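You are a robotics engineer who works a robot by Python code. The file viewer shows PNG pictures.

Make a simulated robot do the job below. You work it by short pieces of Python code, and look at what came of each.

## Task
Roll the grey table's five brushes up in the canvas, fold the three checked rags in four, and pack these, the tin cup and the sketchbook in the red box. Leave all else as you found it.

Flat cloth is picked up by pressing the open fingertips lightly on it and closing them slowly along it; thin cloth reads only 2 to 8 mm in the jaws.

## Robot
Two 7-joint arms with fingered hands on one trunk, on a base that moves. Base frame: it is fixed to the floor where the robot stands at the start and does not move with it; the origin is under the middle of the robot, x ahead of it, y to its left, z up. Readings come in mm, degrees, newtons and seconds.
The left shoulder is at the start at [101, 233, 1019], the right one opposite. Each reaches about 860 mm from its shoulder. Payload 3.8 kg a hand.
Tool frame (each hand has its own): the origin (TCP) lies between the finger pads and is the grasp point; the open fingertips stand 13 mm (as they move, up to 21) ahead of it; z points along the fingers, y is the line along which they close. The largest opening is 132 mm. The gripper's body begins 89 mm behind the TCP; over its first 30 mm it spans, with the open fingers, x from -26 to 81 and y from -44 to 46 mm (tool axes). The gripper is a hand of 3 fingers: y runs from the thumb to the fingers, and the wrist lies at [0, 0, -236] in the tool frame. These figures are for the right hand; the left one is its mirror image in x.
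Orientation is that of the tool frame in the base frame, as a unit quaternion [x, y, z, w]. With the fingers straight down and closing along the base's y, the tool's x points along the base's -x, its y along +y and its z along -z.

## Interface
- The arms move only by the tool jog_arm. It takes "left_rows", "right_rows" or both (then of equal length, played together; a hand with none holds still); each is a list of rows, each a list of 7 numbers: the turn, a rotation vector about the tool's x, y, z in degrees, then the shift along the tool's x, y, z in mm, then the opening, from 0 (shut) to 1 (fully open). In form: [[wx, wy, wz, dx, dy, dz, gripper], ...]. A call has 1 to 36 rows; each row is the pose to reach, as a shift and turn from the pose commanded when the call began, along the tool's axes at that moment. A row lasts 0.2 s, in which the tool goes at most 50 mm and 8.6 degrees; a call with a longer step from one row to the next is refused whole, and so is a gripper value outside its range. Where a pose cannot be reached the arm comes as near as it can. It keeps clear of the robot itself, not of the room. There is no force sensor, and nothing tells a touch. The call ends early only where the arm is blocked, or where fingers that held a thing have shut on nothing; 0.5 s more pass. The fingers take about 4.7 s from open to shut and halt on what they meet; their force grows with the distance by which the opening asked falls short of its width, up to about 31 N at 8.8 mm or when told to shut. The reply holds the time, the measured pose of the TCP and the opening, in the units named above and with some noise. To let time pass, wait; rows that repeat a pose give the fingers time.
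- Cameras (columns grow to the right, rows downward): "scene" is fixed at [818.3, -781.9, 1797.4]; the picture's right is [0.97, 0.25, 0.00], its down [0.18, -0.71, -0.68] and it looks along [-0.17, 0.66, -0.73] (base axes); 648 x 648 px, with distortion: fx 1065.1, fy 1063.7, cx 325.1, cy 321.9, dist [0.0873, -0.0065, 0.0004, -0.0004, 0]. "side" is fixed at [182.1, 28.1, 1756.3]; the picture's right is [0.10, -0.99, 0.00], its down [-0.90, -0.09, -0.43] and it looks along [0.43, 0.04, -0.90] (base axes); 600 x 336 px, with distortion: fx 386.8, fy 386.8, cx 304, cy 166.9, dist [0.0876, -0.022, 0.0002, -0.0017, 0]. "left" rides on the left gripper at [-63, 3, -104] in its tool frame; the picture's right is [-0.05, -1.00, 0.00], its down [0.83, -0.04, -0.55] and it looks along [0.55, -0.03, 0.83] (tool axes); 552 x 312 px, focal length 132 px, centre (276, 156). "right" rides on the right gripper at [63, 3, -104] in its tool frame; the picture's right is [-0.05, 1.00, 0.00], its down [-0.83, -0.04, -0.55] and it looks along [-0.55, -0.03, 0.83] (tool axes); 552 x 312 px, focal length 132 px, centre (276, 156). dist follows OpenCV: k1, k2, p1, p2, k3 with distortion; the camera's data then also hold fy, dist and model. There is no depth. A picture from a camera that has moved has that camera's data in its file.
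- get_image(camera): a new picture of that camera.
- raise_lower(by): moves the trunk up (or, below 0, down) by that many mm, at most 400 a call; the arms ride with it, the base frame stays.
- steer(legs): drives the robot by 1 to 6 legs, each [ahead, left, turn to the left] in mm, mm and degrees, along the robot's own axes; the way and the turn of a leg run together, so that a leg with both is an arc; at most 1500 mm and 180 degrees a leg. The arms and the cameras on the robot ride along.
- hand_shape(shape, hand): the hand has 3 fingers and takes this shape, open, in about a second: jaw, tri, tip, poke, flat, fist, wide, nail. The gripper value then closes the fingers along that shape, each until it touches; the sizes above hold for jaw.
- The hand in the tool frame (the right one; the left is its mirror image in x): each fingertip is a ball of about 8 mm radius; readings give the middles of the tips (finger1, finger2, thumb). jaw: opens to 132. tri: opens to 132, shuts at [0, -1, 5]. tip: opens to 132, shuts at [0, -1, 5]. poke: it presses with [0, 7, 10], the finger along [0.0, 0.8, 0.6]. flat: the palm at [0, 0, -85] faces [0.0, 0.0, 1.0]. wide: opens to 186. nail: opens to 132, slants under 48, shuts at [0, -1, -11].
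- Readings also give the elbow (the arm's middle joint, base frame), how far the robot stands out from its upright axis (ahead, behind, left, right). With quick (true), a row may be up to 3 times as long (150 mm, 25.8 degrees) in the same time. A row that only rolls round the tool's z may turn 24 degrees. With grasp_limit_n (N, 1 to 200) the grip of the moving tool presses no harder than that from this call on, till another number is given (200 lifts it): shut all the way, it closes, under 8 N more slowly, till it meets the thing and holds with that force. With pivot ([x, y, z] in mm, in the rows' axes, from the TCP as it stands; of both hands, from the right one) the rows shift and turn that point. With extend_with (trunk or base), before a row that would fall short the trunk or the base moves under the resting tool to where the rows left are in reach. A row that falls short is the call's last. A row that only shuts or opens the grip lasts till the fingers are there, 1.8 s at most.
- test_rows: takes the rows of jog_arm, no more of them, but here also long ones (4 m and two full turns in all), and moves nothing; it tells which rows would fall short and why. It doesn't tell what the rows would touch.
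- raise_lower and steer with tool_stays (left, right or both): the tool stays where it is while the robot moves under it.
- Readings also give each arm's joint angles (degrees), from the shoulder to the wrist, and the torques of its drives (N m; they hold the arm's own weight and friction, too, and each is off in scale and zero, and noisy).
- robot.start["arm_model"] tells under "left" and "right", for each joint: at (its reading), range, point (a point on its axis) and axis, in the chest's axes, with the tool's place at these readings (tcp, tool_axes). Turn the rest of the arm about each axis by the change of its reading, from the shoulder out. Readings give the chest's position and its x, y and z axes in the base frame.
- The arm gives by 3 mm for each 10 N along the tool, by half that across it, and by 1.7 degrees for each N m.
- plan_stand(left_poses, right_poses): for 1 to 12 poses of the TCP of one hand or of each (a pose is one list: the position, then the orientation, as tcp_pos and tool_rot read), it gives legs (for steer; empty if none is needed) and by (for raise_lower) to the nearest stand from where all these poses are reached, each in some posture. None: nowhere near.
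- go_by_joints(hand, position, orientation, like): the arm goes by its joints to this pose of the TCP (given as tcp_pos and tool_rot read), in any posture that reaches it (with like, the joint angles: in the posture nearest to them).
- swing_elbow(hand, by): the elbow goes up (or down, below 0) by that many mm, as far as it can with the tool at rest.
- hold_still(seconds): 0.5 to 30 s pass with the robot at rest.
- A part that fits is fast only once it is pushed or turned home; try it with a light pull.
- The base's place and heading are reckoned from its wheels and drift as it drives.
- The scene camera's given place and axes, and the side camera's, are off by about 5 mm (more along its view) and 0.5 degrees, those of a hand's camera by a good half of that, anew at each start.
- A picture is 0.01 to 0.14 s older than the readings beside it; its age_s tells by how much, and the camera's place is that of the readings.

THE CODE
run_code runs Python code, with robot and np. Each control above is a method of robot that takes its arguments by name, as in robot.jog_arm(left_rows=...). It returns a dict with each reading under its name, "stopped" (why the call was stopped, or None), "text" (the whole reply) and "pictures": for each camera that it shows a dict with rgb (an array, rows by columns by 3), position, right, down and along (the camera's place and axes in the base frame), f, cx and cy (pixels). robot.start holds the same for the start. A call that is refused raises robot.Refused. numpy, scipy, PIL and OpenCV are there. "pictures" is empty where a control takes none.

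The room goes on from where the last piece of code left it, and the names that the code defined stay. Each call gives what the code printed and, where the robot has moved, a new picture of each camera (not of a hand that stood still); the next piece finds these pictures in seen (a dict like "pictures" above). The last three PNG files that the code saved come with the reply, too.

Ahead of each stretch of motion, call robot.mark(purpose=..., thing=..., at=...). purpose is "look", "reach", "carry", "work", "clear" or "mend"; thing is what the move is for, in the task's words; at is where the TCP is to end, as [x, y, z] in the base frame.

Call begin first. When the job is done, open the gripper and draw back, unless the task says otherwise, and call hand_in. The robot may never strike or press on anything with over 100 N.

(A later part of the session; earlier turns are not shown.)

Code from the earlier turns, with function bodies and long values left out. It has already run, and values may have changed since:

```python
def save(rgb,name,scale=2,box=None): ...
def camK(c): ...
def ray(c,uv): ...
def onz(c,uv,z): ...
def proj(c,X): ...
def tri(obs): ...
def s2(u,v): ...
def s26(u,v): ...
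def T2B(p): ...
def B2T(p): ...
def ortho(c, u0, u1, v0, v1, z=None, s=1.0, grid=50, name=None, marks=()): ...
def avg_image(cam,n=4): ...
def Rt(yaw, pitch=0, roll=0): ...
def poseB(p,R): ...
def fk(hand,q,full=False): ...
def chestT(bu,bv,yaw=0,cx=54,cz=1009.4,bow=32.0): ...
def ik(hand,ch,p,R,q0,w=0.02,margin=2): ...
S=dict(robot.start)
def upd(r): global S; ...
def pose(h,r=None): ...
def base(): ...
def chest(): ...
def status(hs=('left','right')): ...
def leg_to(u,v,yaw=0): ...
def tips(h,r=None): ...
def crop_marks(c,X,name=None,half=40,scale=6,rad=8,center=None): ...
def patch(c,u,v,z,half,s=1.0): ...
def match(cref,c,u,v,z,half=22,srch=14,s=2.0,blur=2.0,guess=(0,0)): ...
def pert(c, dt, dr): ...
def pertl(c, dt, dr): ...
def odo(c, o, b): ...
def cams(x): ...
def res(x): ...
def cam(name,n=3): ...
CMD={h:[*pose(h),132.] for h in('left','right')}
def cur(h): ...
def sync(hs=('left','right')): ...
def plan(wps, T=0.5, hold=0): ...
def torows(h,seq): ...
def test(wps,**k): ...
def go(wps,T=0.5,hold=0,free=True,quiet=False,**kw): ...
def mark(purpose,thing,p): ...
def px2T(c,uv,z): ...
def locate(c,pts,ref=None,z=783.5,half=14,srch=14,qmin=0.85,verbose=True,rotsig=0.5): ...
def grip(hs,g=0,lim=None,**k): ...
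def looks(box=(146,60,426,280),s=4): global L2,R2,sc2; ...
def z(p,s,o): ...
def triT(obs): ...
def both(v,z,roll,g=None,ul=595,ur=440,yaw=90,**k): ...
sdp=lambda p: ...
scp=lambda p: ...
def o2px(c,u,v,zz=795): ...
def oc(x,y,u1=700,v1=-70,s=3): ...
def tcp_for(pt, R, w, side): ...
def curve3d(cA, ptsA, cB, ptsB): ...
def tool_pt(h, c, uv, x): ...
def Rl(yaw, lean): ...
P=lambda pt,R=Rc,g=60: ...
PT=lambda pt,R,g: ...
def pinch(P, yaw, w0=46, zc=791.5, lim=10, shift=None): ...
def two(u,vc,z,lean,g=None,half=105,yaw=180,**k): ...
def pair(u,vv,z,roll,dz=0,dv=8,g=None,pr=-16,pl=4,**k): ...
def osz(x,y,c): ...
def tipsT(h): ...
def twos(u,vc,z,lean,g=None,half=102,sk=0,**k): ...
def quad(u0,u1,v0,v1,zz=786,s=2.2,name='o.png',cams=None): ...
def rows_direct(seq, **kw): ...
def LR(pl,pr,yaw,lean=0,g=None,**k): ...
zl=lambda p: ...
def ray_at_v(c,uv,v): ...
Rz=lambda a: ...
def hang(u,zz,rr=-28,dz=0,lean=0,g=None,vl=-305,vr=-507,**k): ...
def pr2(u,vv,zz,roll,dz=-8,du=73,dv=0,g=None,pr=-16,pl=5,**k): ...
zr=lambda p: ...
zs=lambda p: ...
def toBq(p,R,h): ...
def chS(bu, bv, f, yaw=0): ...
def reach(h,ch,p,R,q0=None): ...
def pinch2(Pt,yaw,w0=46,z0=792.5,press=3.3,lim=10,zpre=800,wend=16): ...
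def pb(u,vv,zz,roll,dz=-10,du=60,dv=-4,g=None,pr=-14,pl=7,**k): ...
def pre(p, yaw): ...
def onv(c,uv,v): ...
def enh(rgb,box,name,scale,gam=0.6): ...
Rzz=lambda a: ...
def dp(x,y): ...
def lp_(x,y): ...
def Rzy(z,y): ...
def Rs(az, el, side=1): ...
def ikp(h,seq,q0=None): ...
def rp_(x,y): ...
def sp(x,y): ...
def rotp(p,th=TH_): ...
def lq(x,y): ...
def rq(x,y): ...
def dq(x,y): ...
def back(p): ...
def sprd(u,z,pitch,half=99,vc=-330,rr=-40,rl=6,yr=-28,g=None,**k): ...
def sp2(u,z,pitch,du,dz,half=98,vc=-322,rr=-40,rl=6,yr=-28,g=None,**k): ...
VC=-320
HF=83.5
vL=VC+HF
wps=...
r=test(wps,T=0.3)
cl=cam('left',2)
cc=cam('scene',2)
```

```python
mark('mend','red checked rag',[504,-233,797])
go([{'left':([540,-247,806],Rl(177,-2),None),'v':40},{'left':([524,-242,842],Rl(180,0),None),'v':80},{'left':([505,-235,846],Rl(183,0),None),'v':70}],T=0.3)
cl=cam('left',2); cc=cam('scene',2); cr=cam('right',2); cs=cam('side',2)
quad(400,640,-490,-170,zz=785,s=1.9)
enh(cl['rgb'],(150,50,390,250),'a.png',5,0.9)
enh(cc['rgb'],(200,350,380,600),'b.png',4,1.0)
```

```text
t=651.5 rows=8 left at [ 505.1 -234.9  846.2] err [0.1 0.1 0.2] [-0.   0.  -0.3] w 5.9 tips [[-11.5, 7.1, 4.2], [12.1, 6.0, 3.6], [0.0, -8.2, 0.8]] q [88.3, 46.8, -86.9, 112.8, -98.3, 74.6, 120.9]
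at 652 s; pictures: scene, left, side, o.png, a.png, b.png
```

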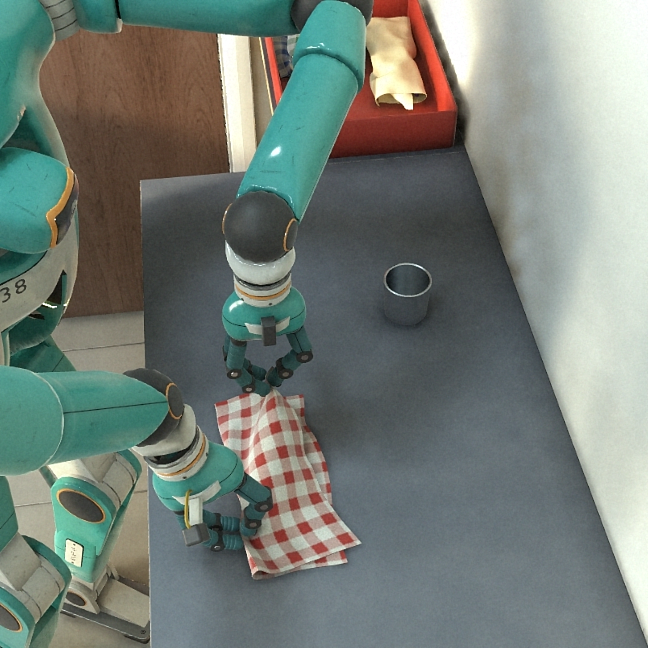

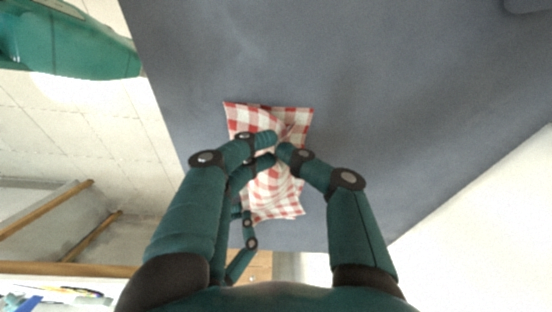

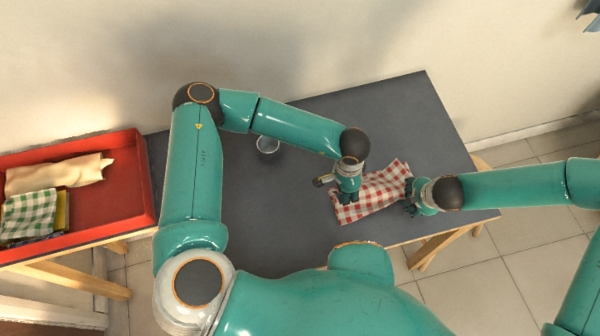

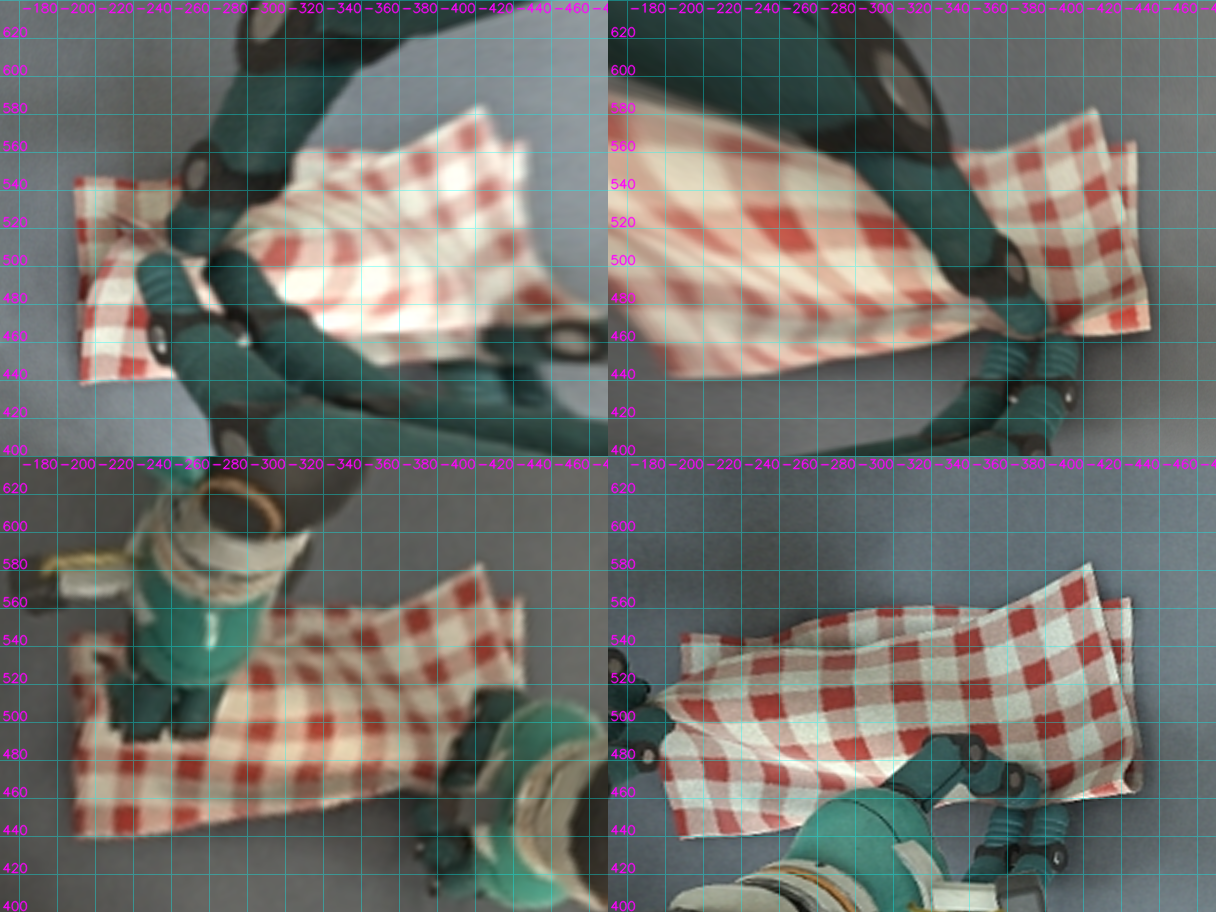

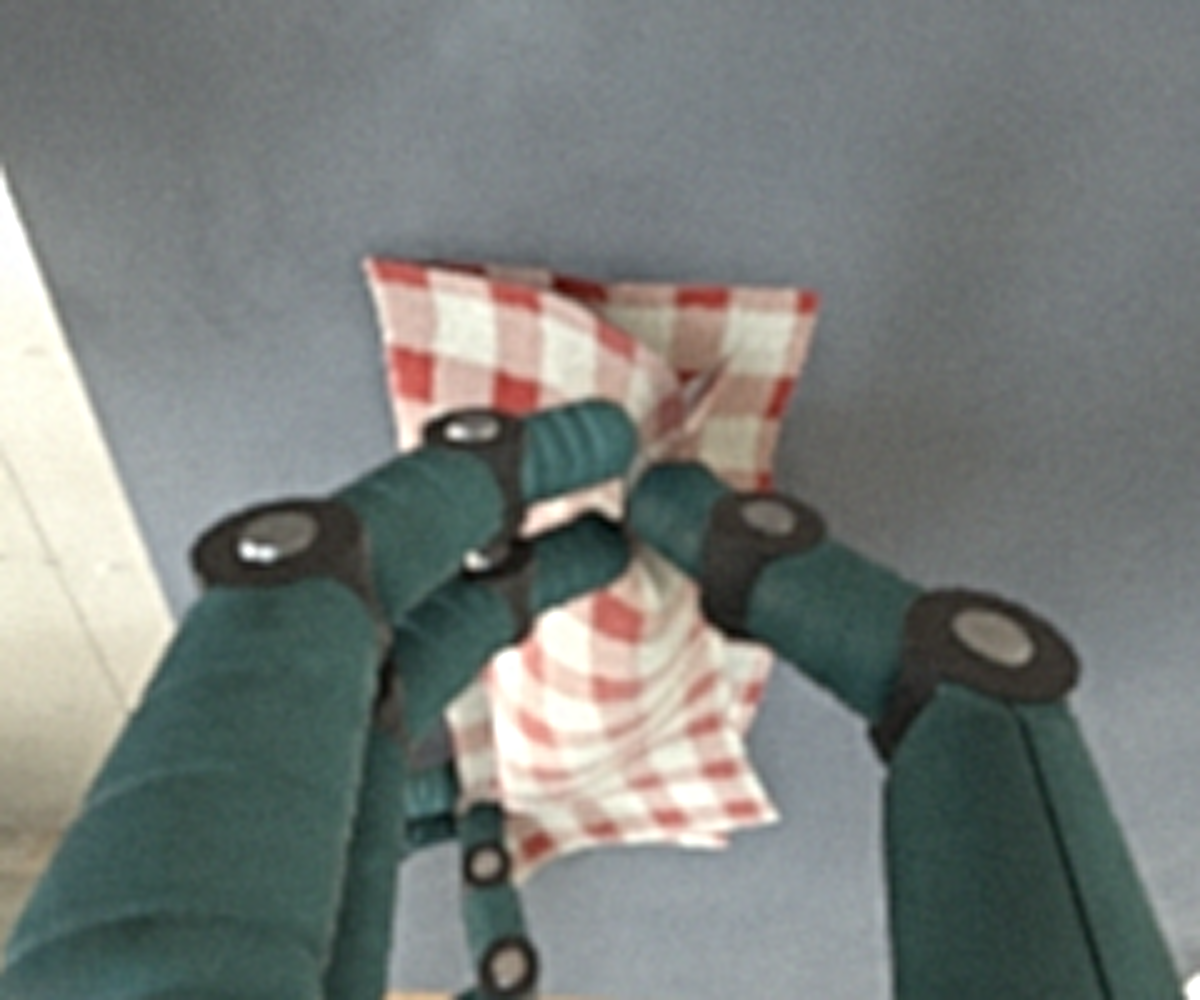

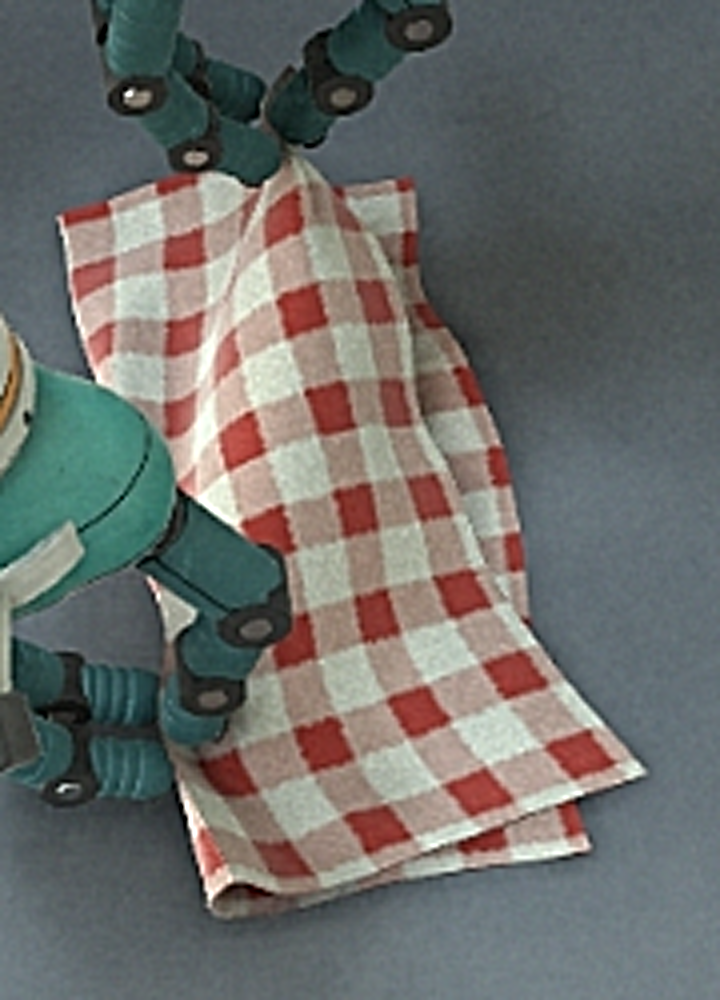

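```python
go([{'left':([501,-232,820],Rl(184,0),None),'v':70},{'left':([500,-230,797.5],Rl(184,-2),None),'v':60}],T=0.25,free=False)
cl=cam('left',2); cc=cam('scene',2); cr=cam('right',2); cs=cam('side',2)
quad(400,640,-490,-170,zz=785,s=1.9)
enh(cl['rgb'],(150,50,390,250),'a.png',5,0.9)
enh(cc['rgb'],(200,350,380,600),'b.png',4,1.0)
```

```text
t=653.0 rows=5 left at [ 500.3 -230.3  797.5] err [ 0.3 -0.3  0. ] [ 0.  -0.1  0.2] w 5.9 tips [[-11.5, 7.1, 4.2], [12.1, 6.0, 3.6], [0.0, -8.2, 0.8]] q [83.0, 45.0, -89.0, 109.8, -102.5, 70.8, 121.0]
at 653 s; pictures: scene, left, side, o.png, a.png, b.png
```

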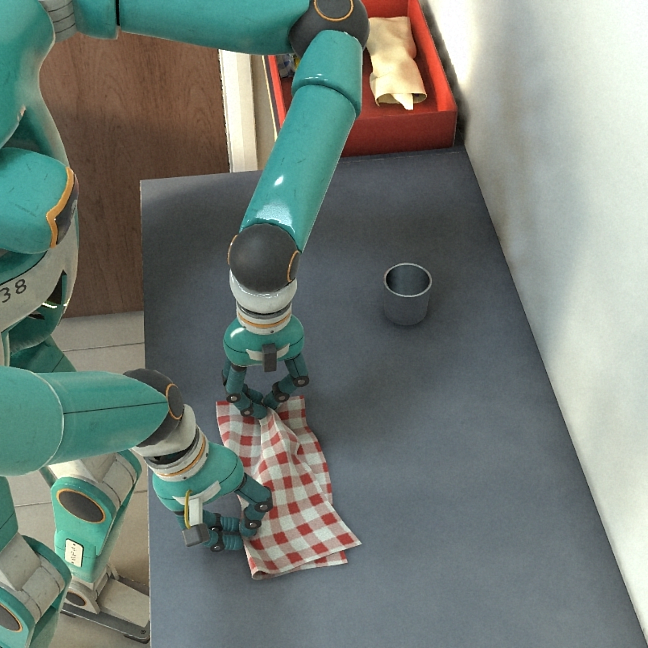

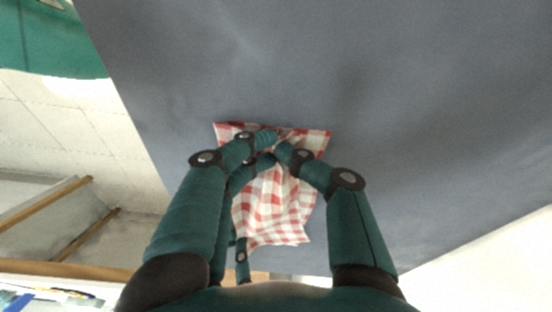

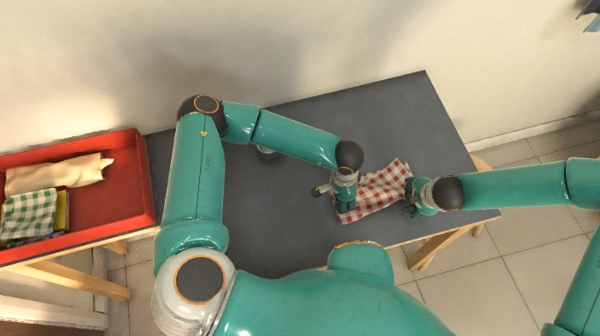

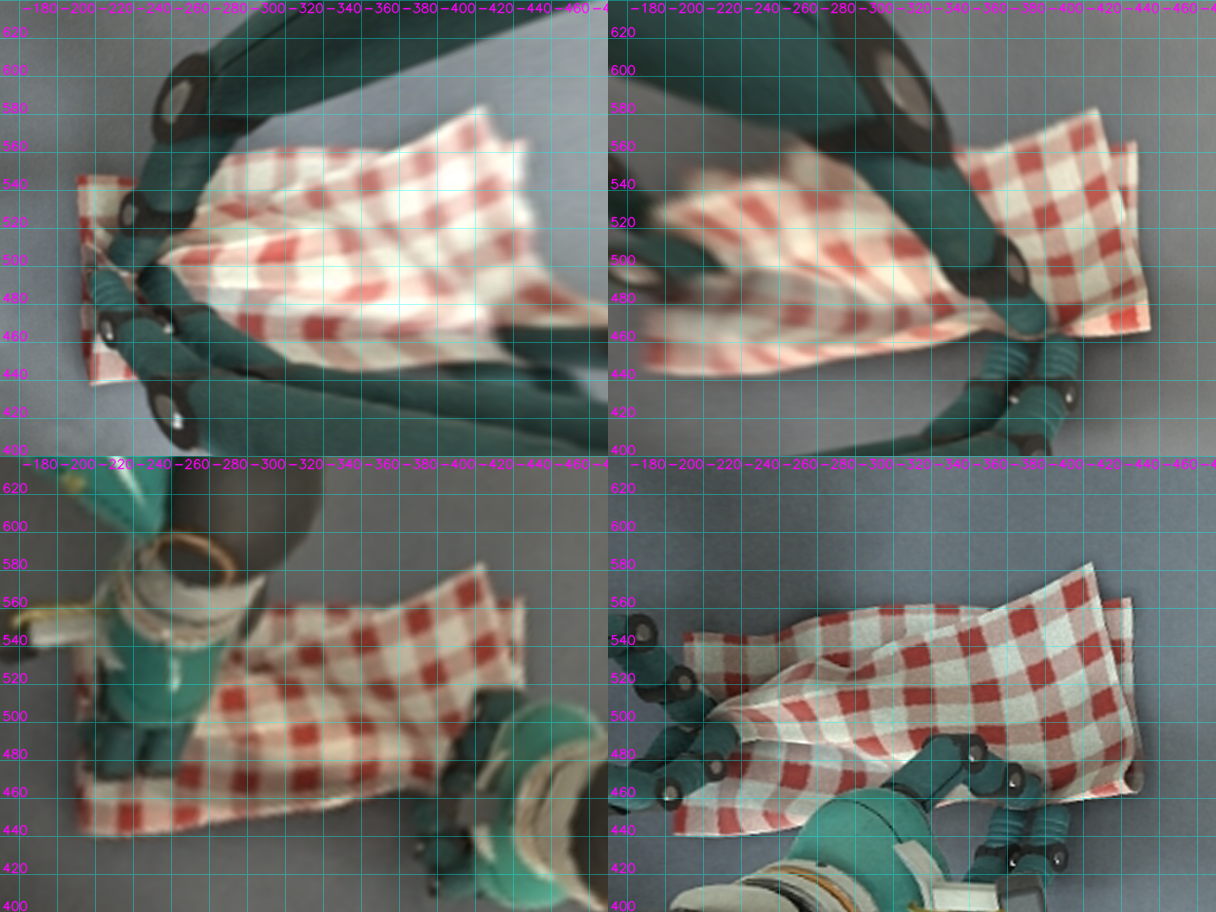

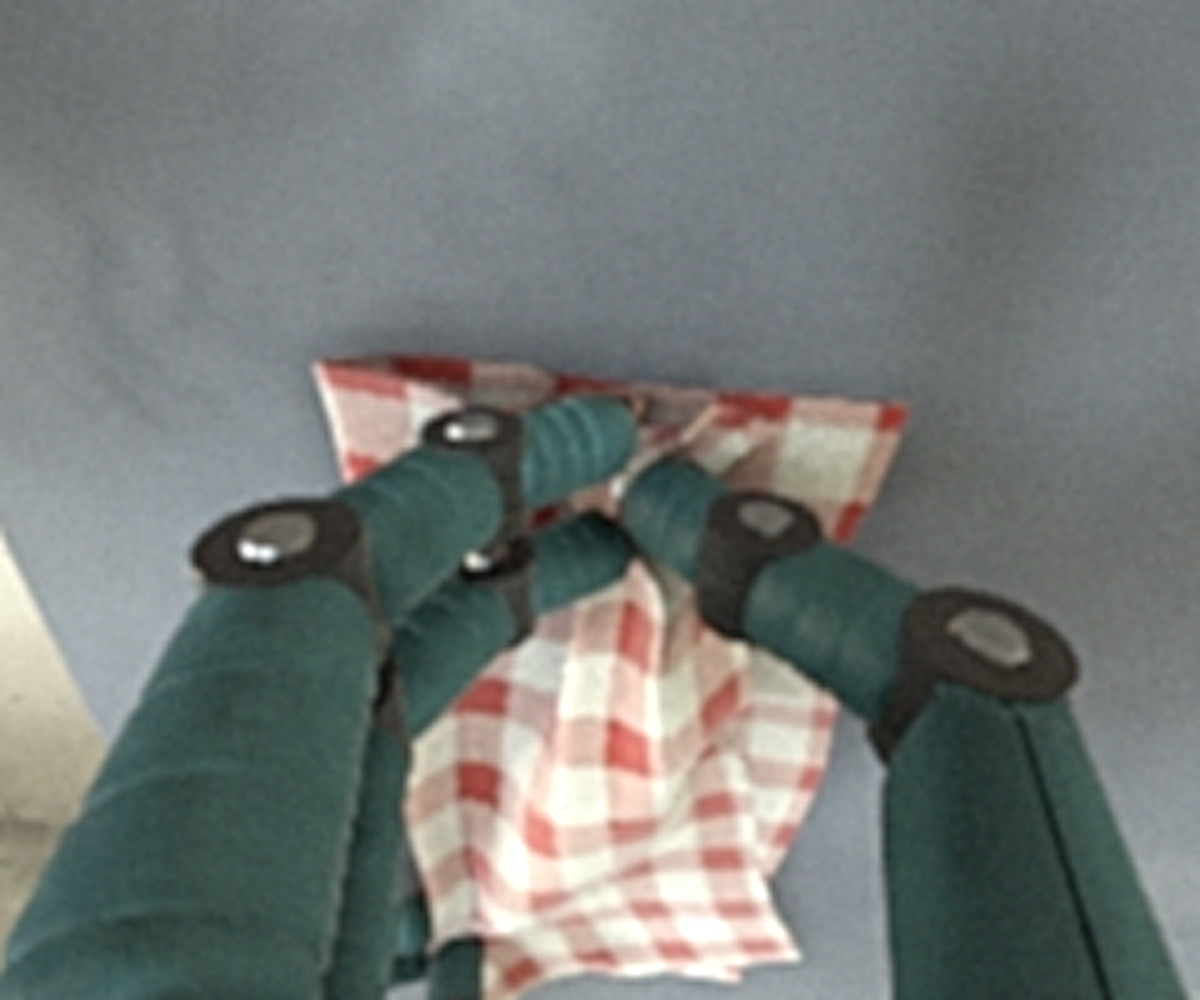

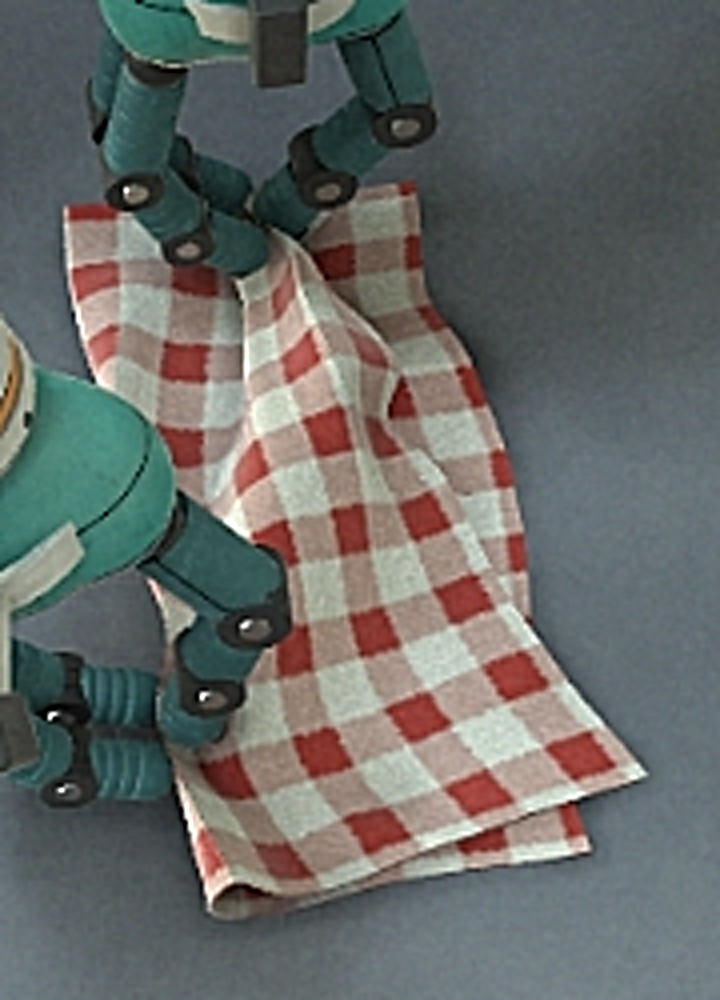

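```python
CMD['left'][2]=S['left_grip_width']; CMD['right'][2]=S['right_grip_width']
vR=VC-HF
mark('mend','red checked rag',[551,-414,815])
wps=[{'left':([500,-230,793.2],Rl(182,1),None),'right':([456,vR,803],Rl(180,18),16),'t':0.3},
     {'left':([504,-230,793.4],Rl(182,2),14),'right':([456,vR,803],Rl(180,17),24)},
     {'left':([508,-230,793.8],Rl(182,3),22),'right':([438,vR,807],Rl(180,12),26),'v':70},
     {'left':([513,-230,794.4],Rl(182,3),30),'right':([445,vR,848],Rl(180,5),30),'v':120},
     {'left':([517,-230,794.6],Rl(182,3),36),'right':([520,-410,852],Rl(180,-2),34),'v':150},
     {'right':([549,-414,822],Rl(180,-5),34),'v':120}]
r=test(wps,T=0.3)
if 'every row' in r['text']:
    go(wps,T=0.3,free=False)
    cl=cam('left',2); cc=cam('scene',2); cr=cam('right',2); cs=cam('side',2)
    quad(400,640,-490,-170,zz=785,s=1.9)
    enh(cl['rgb'],(150,50,390,250),'a.png',5,0.9)
    ortho(cr,430,610,-480,-300,z=784,s=5,grid=20,marks=list(tipsT('right')),name='b.png')
```

```text
13 rows: every row is in reach
left fingertips at the last pose, as now bent (base frame): [[559.0, -7.0, 795.0], [569.0, -29.0, 795.0], [577.0, -12.0, 798.0]]
right fingertips at the last pose, as now bent (base frame): [[661.0, -190.0, 819.0], [651.0, -168.0, 819.0], [670.0, -173.0, 819.0]]
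t=656.7 rows=13 left at [ 515.8 -230.7  796.6] err [-1.2 -0.7  2. ] [-0.3  0.3  0. ] w 34.6 tips [[-12.5, 25.0, 5.2], [11.9, 25.4, 5.0], [-0.4, -27.1, 3.2]] q [83.9, 44.6, -90.3, 110.0, -106.5, 71.9, 121.0]
t=656.7 rows=13 right at [ 549.1 -414.3  821.9] err [ 0.1 -0.3 -0.1] [0.  0.1 0.1] w 33.4 tips [[12.0, 24.6, 5.9], [-11.8, 25.0, 4.4], [0.2, -26.0, 4.9]] q [103.7, 24.5, -112.5, 66.3, -64.1, 62.5, 20.5]
at 657 s; pictures: scene, right, left, side, o.png, a.png, b.png
```

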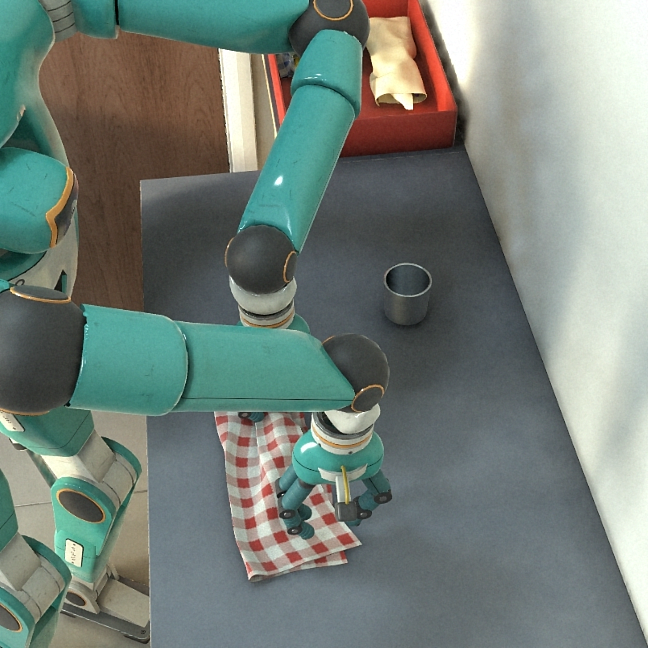

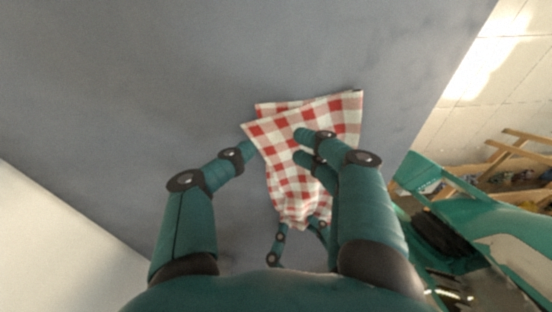

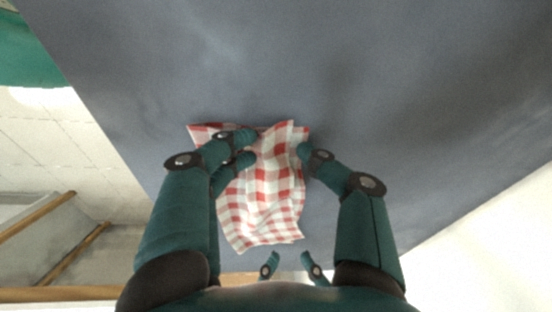

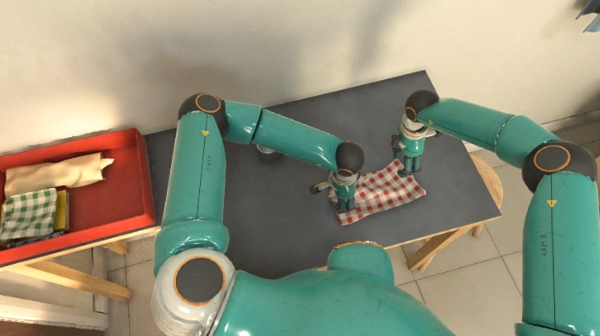

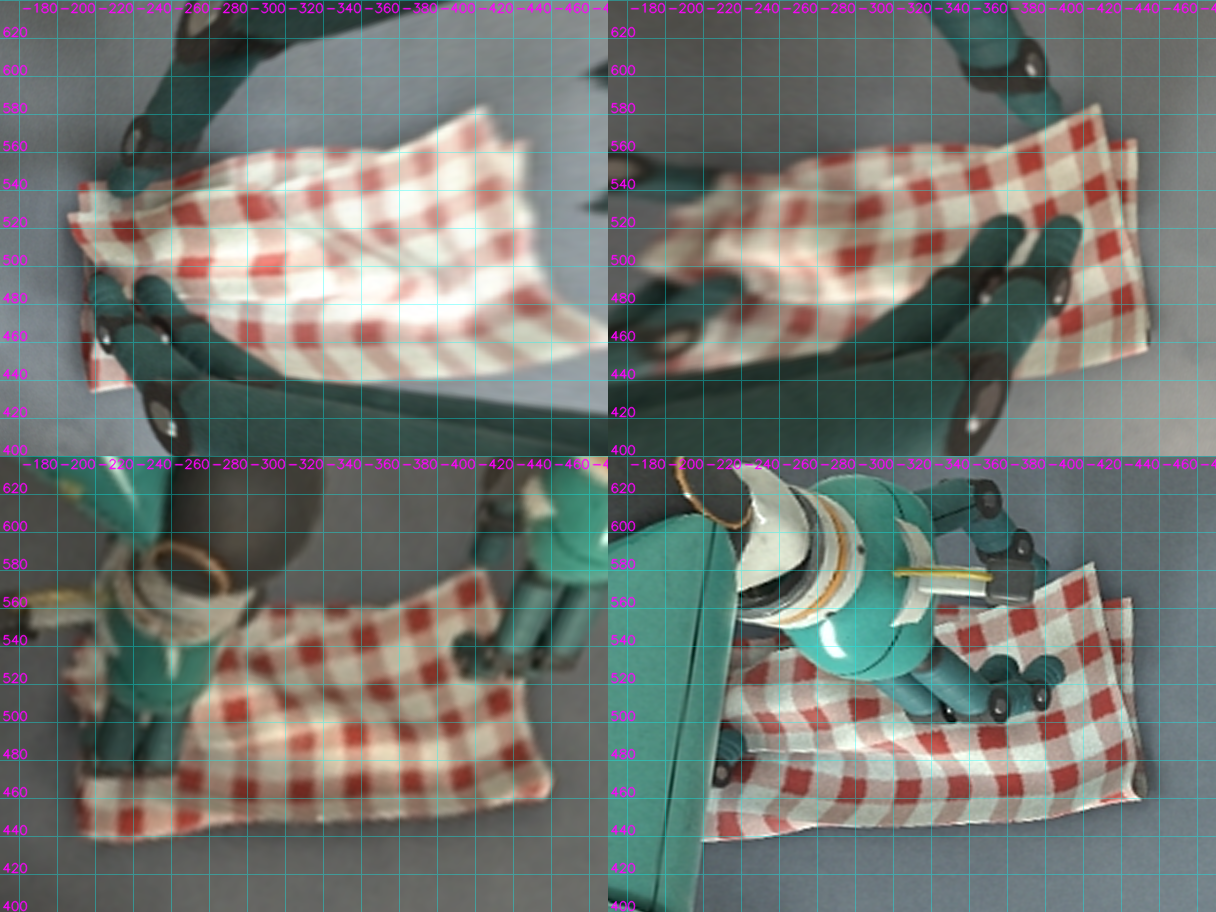

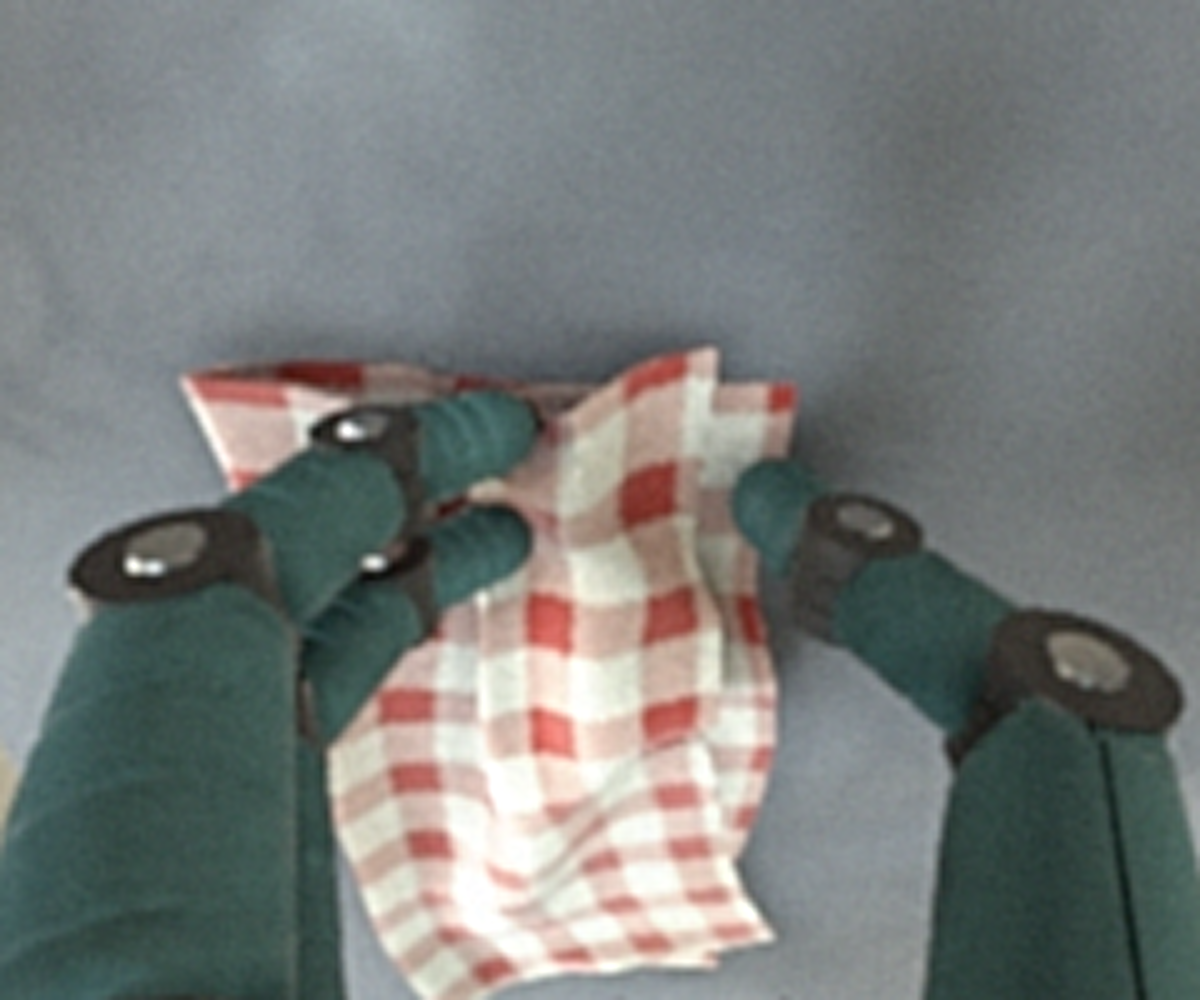

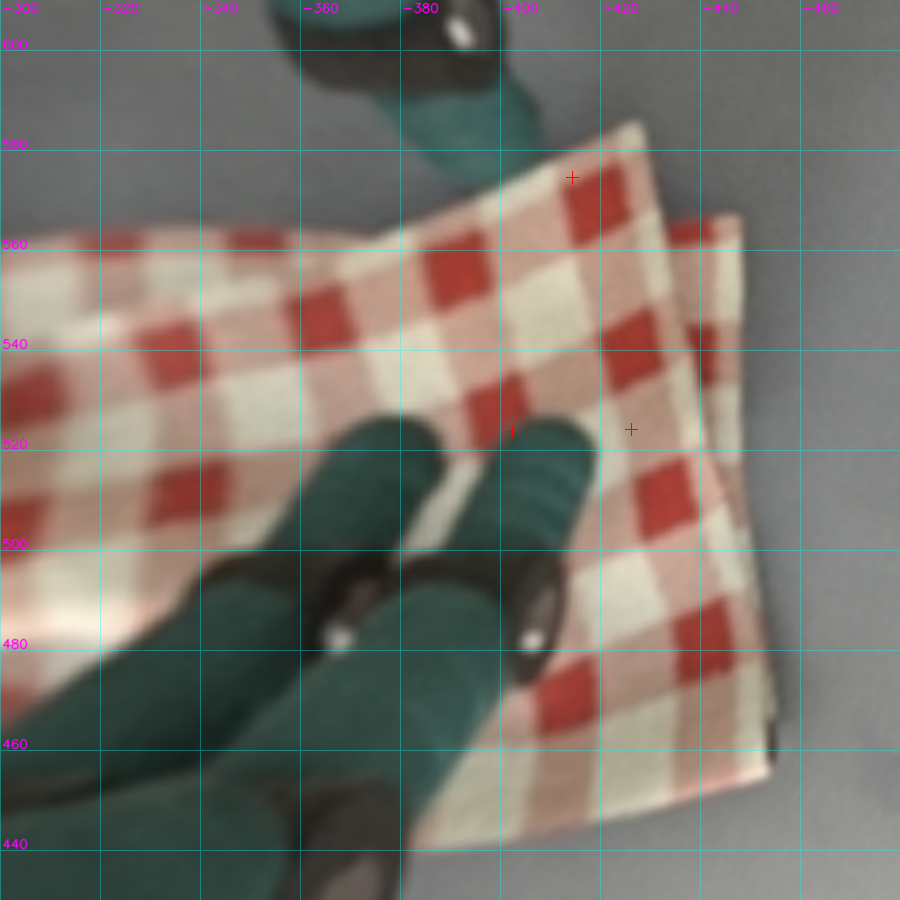

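```python
enh(cr['rgb'],(190,70,390,230),'a.png',6,0.9)
enh(cc['rgb'],(250,470,410,600),'b.png',7,0.9)
enh(cs['rgb'],(320,130,450,235),'c.png',9,0.8)
print(tipsT('right'),tipsT('left'))
```

```text
[[ 524.1 -426.3  818.2]
 [ 523.8 -402.5  819.7]
 [ 574.6 -414.4  814.7]] [[ 490.6 -219.1  790.2]
 [ 491.1 -243.5  790.5]
 [ 543.  -229.4  794.7]]
at 657 s; pictures: a.png, b.png, c.png
```

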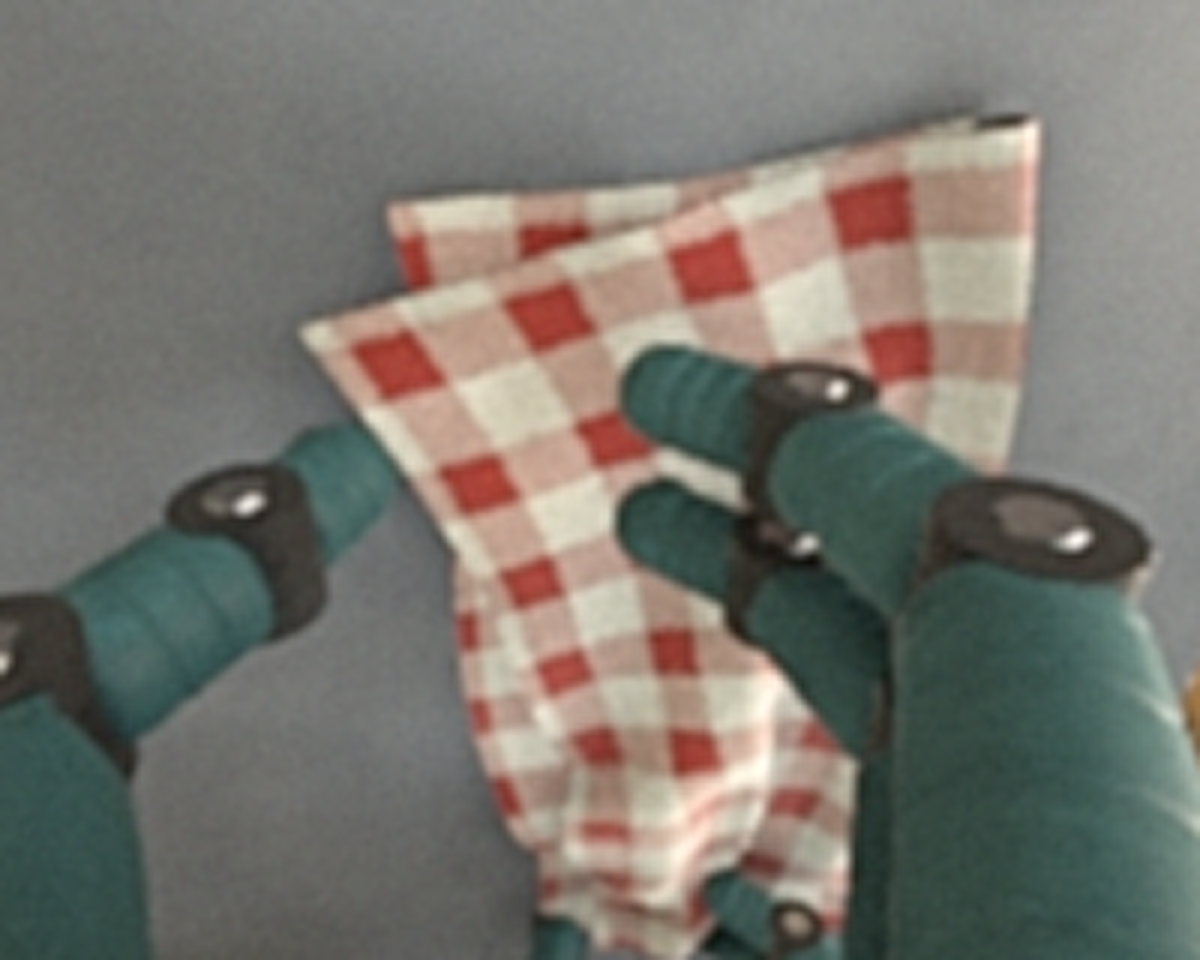

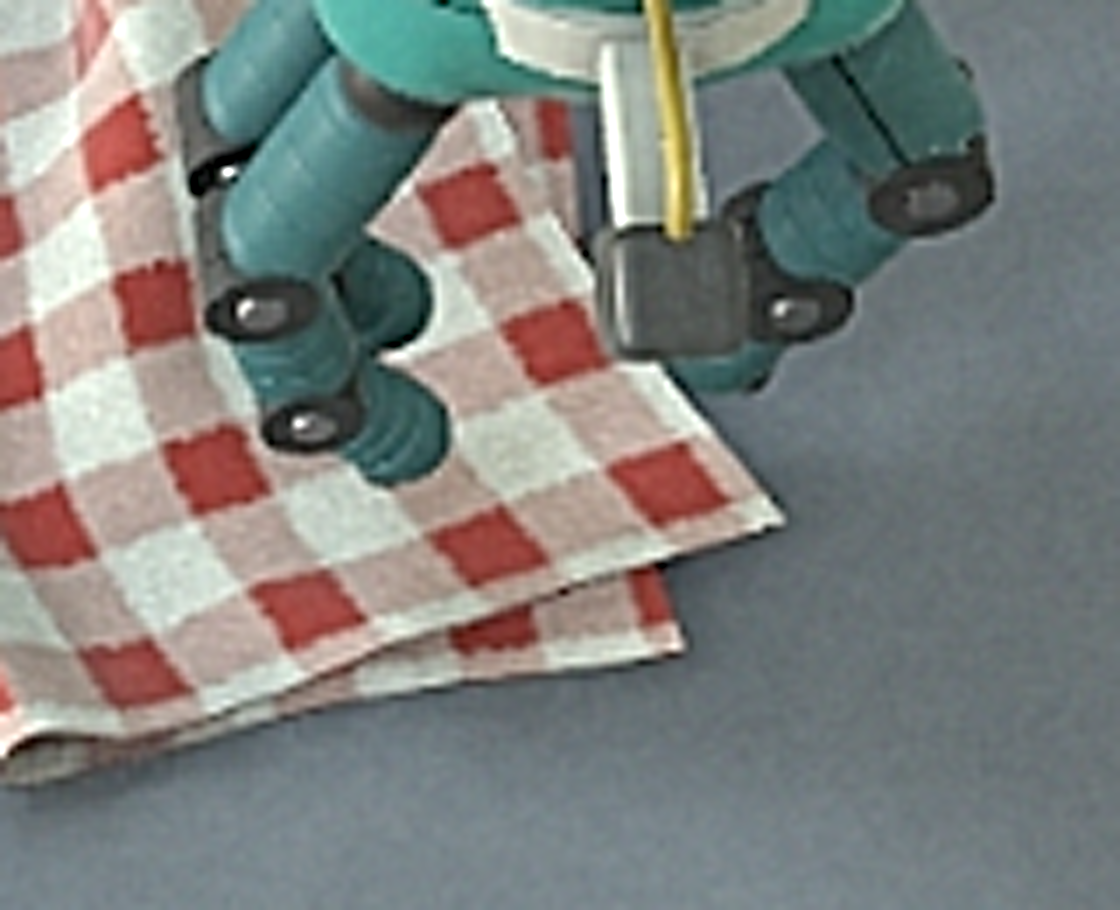

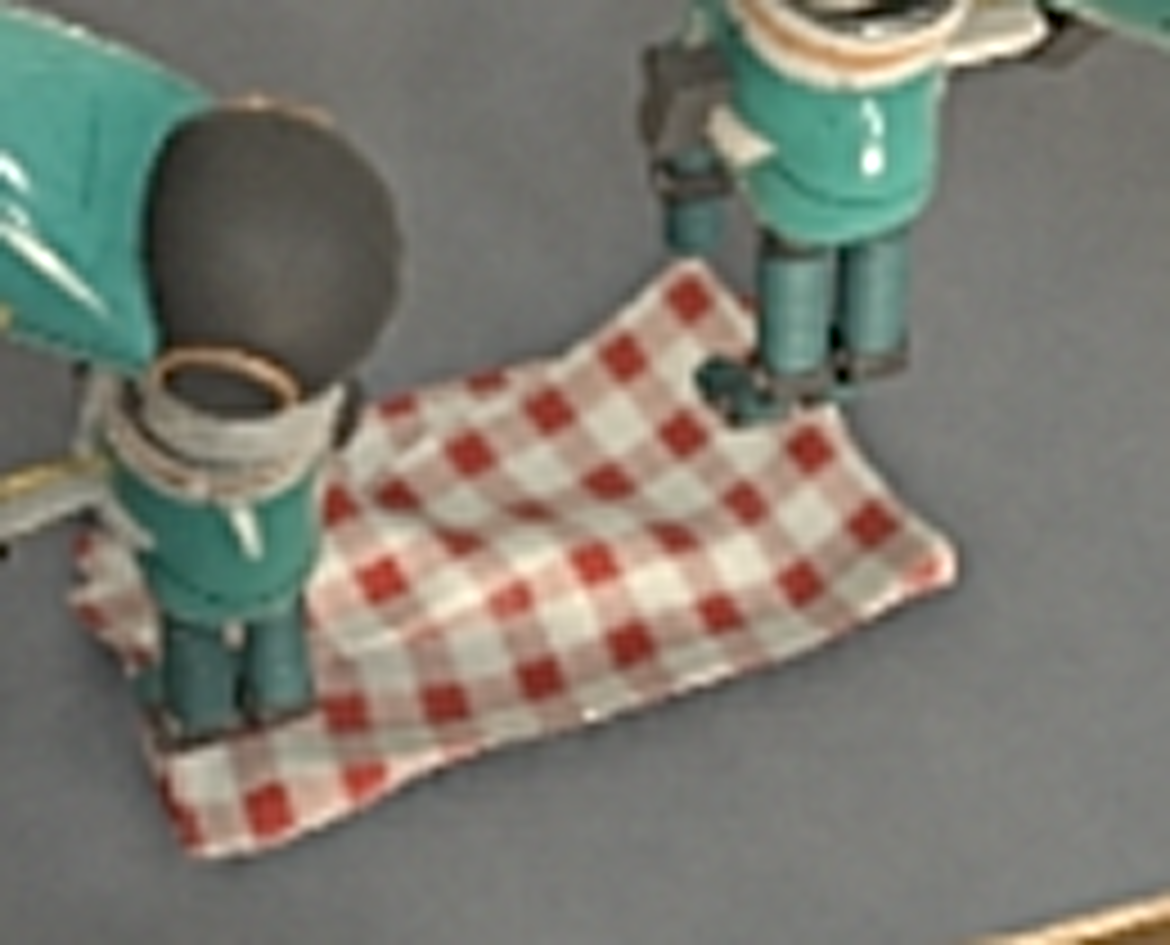

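```python
print('C',triT([(cc,(250+785/7-.5,470+522/7-.5)),(cr,(190+300/6-.5,70+328/6-.5)),(cs,(320+693/9-.5,130+258/9-.5))]))
print('D',triT([(cc,(250+685/7-.5,470+650/7-.5)),(cr,(190+387/6-.5,70+203/6-.5))]))
print('c2',triT([(cc,(250+555/7-.5,470+340/7-.5)),(cr,(190+477/6-.5,70+483/6-.5)),(cs,(320+622/9-.5,130+356/9-.5))]))
X=T2B(tipsT('right'))
print((proj(cr,X)+.5-[190,70])*6,(proj(cc,X)+.5-[250,470])*7,(proj(cs,X)+.5-[320,130])*9)
print('B',triT([(cl,(150+716/5-.5,50+347/5-.5)),(cs,(320+68/9-.5,130+597/9-.5))]),'A',px2T(cl,(150+798/5-.5,50+383/5-.5),783.5))
```

```text
C (array([ 584.6, -425.4,  781.1]), [1.9, 2.4, 1.9])
D (array([ 565.5, -450.3,  793.4]), [0.8, 0.8])
c2 (array([ 555. , -390.3,  784.7]), [2.5, 2.4, 0.4])
[[682.5 386.4]
 [677.4 522.6]
 [360.7 472.7]] [[396.1 458.2]
 [374.5 319. ]
 [713.8 363.1]] [[797.9 369.6]
 [723.8 388.5]
 [693.4 239.1]]
B (array([ 525.3, -202.5,  790.6]), [1.2, 1.2]) A [ 544.1 -211.3  783.5]
at 657 s; pictures: none, as the robot has not moved
```

```python
mark('mend','red checked rag',[543,-438,796])
go([{'right':([549,-416,802],Rl(180,-5),34),'v':80},{'right':([549,-416,795.8],Rl(180,-5),34),'t':0.3},{'right':([544,-438,795.8],Rl(180,-5),34),'v':35}],T=0.15,free=False)
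cl=cam('left',2); cc=cam('scene',2); cr=cam('right',2); cs=cam('side',2)
quad(400,640,-490,-170,zz=785,s=1.9)
ortho(cr,430,610,-490,-310,z=784,s=5,grid=20,marks=list(tipsT('right')),name='b.png'); print(tipsT('right'))
```

```text
t=659.4 rows=7 right at [ 544.5 -437.2  795.7] err [ 0.5  0.8 -0.1] [0.  0.1 0.1] w 33.4 tips [[12.0, 24.6, 5.9], [-11.8, 25.0, 4.4], [0.2, -26.0, 4.9]] q [100.2, 25.0, -113.1, 63.5, -65.2, 61.1, 17.4]
[[ 519.5 -449.3  792. ]
 [ 519.2 -425.5  793.5]
 [ 569.9 -437.4  788.5]]
at 660 s; pictures: scene, right, side, o.png, b.png
```

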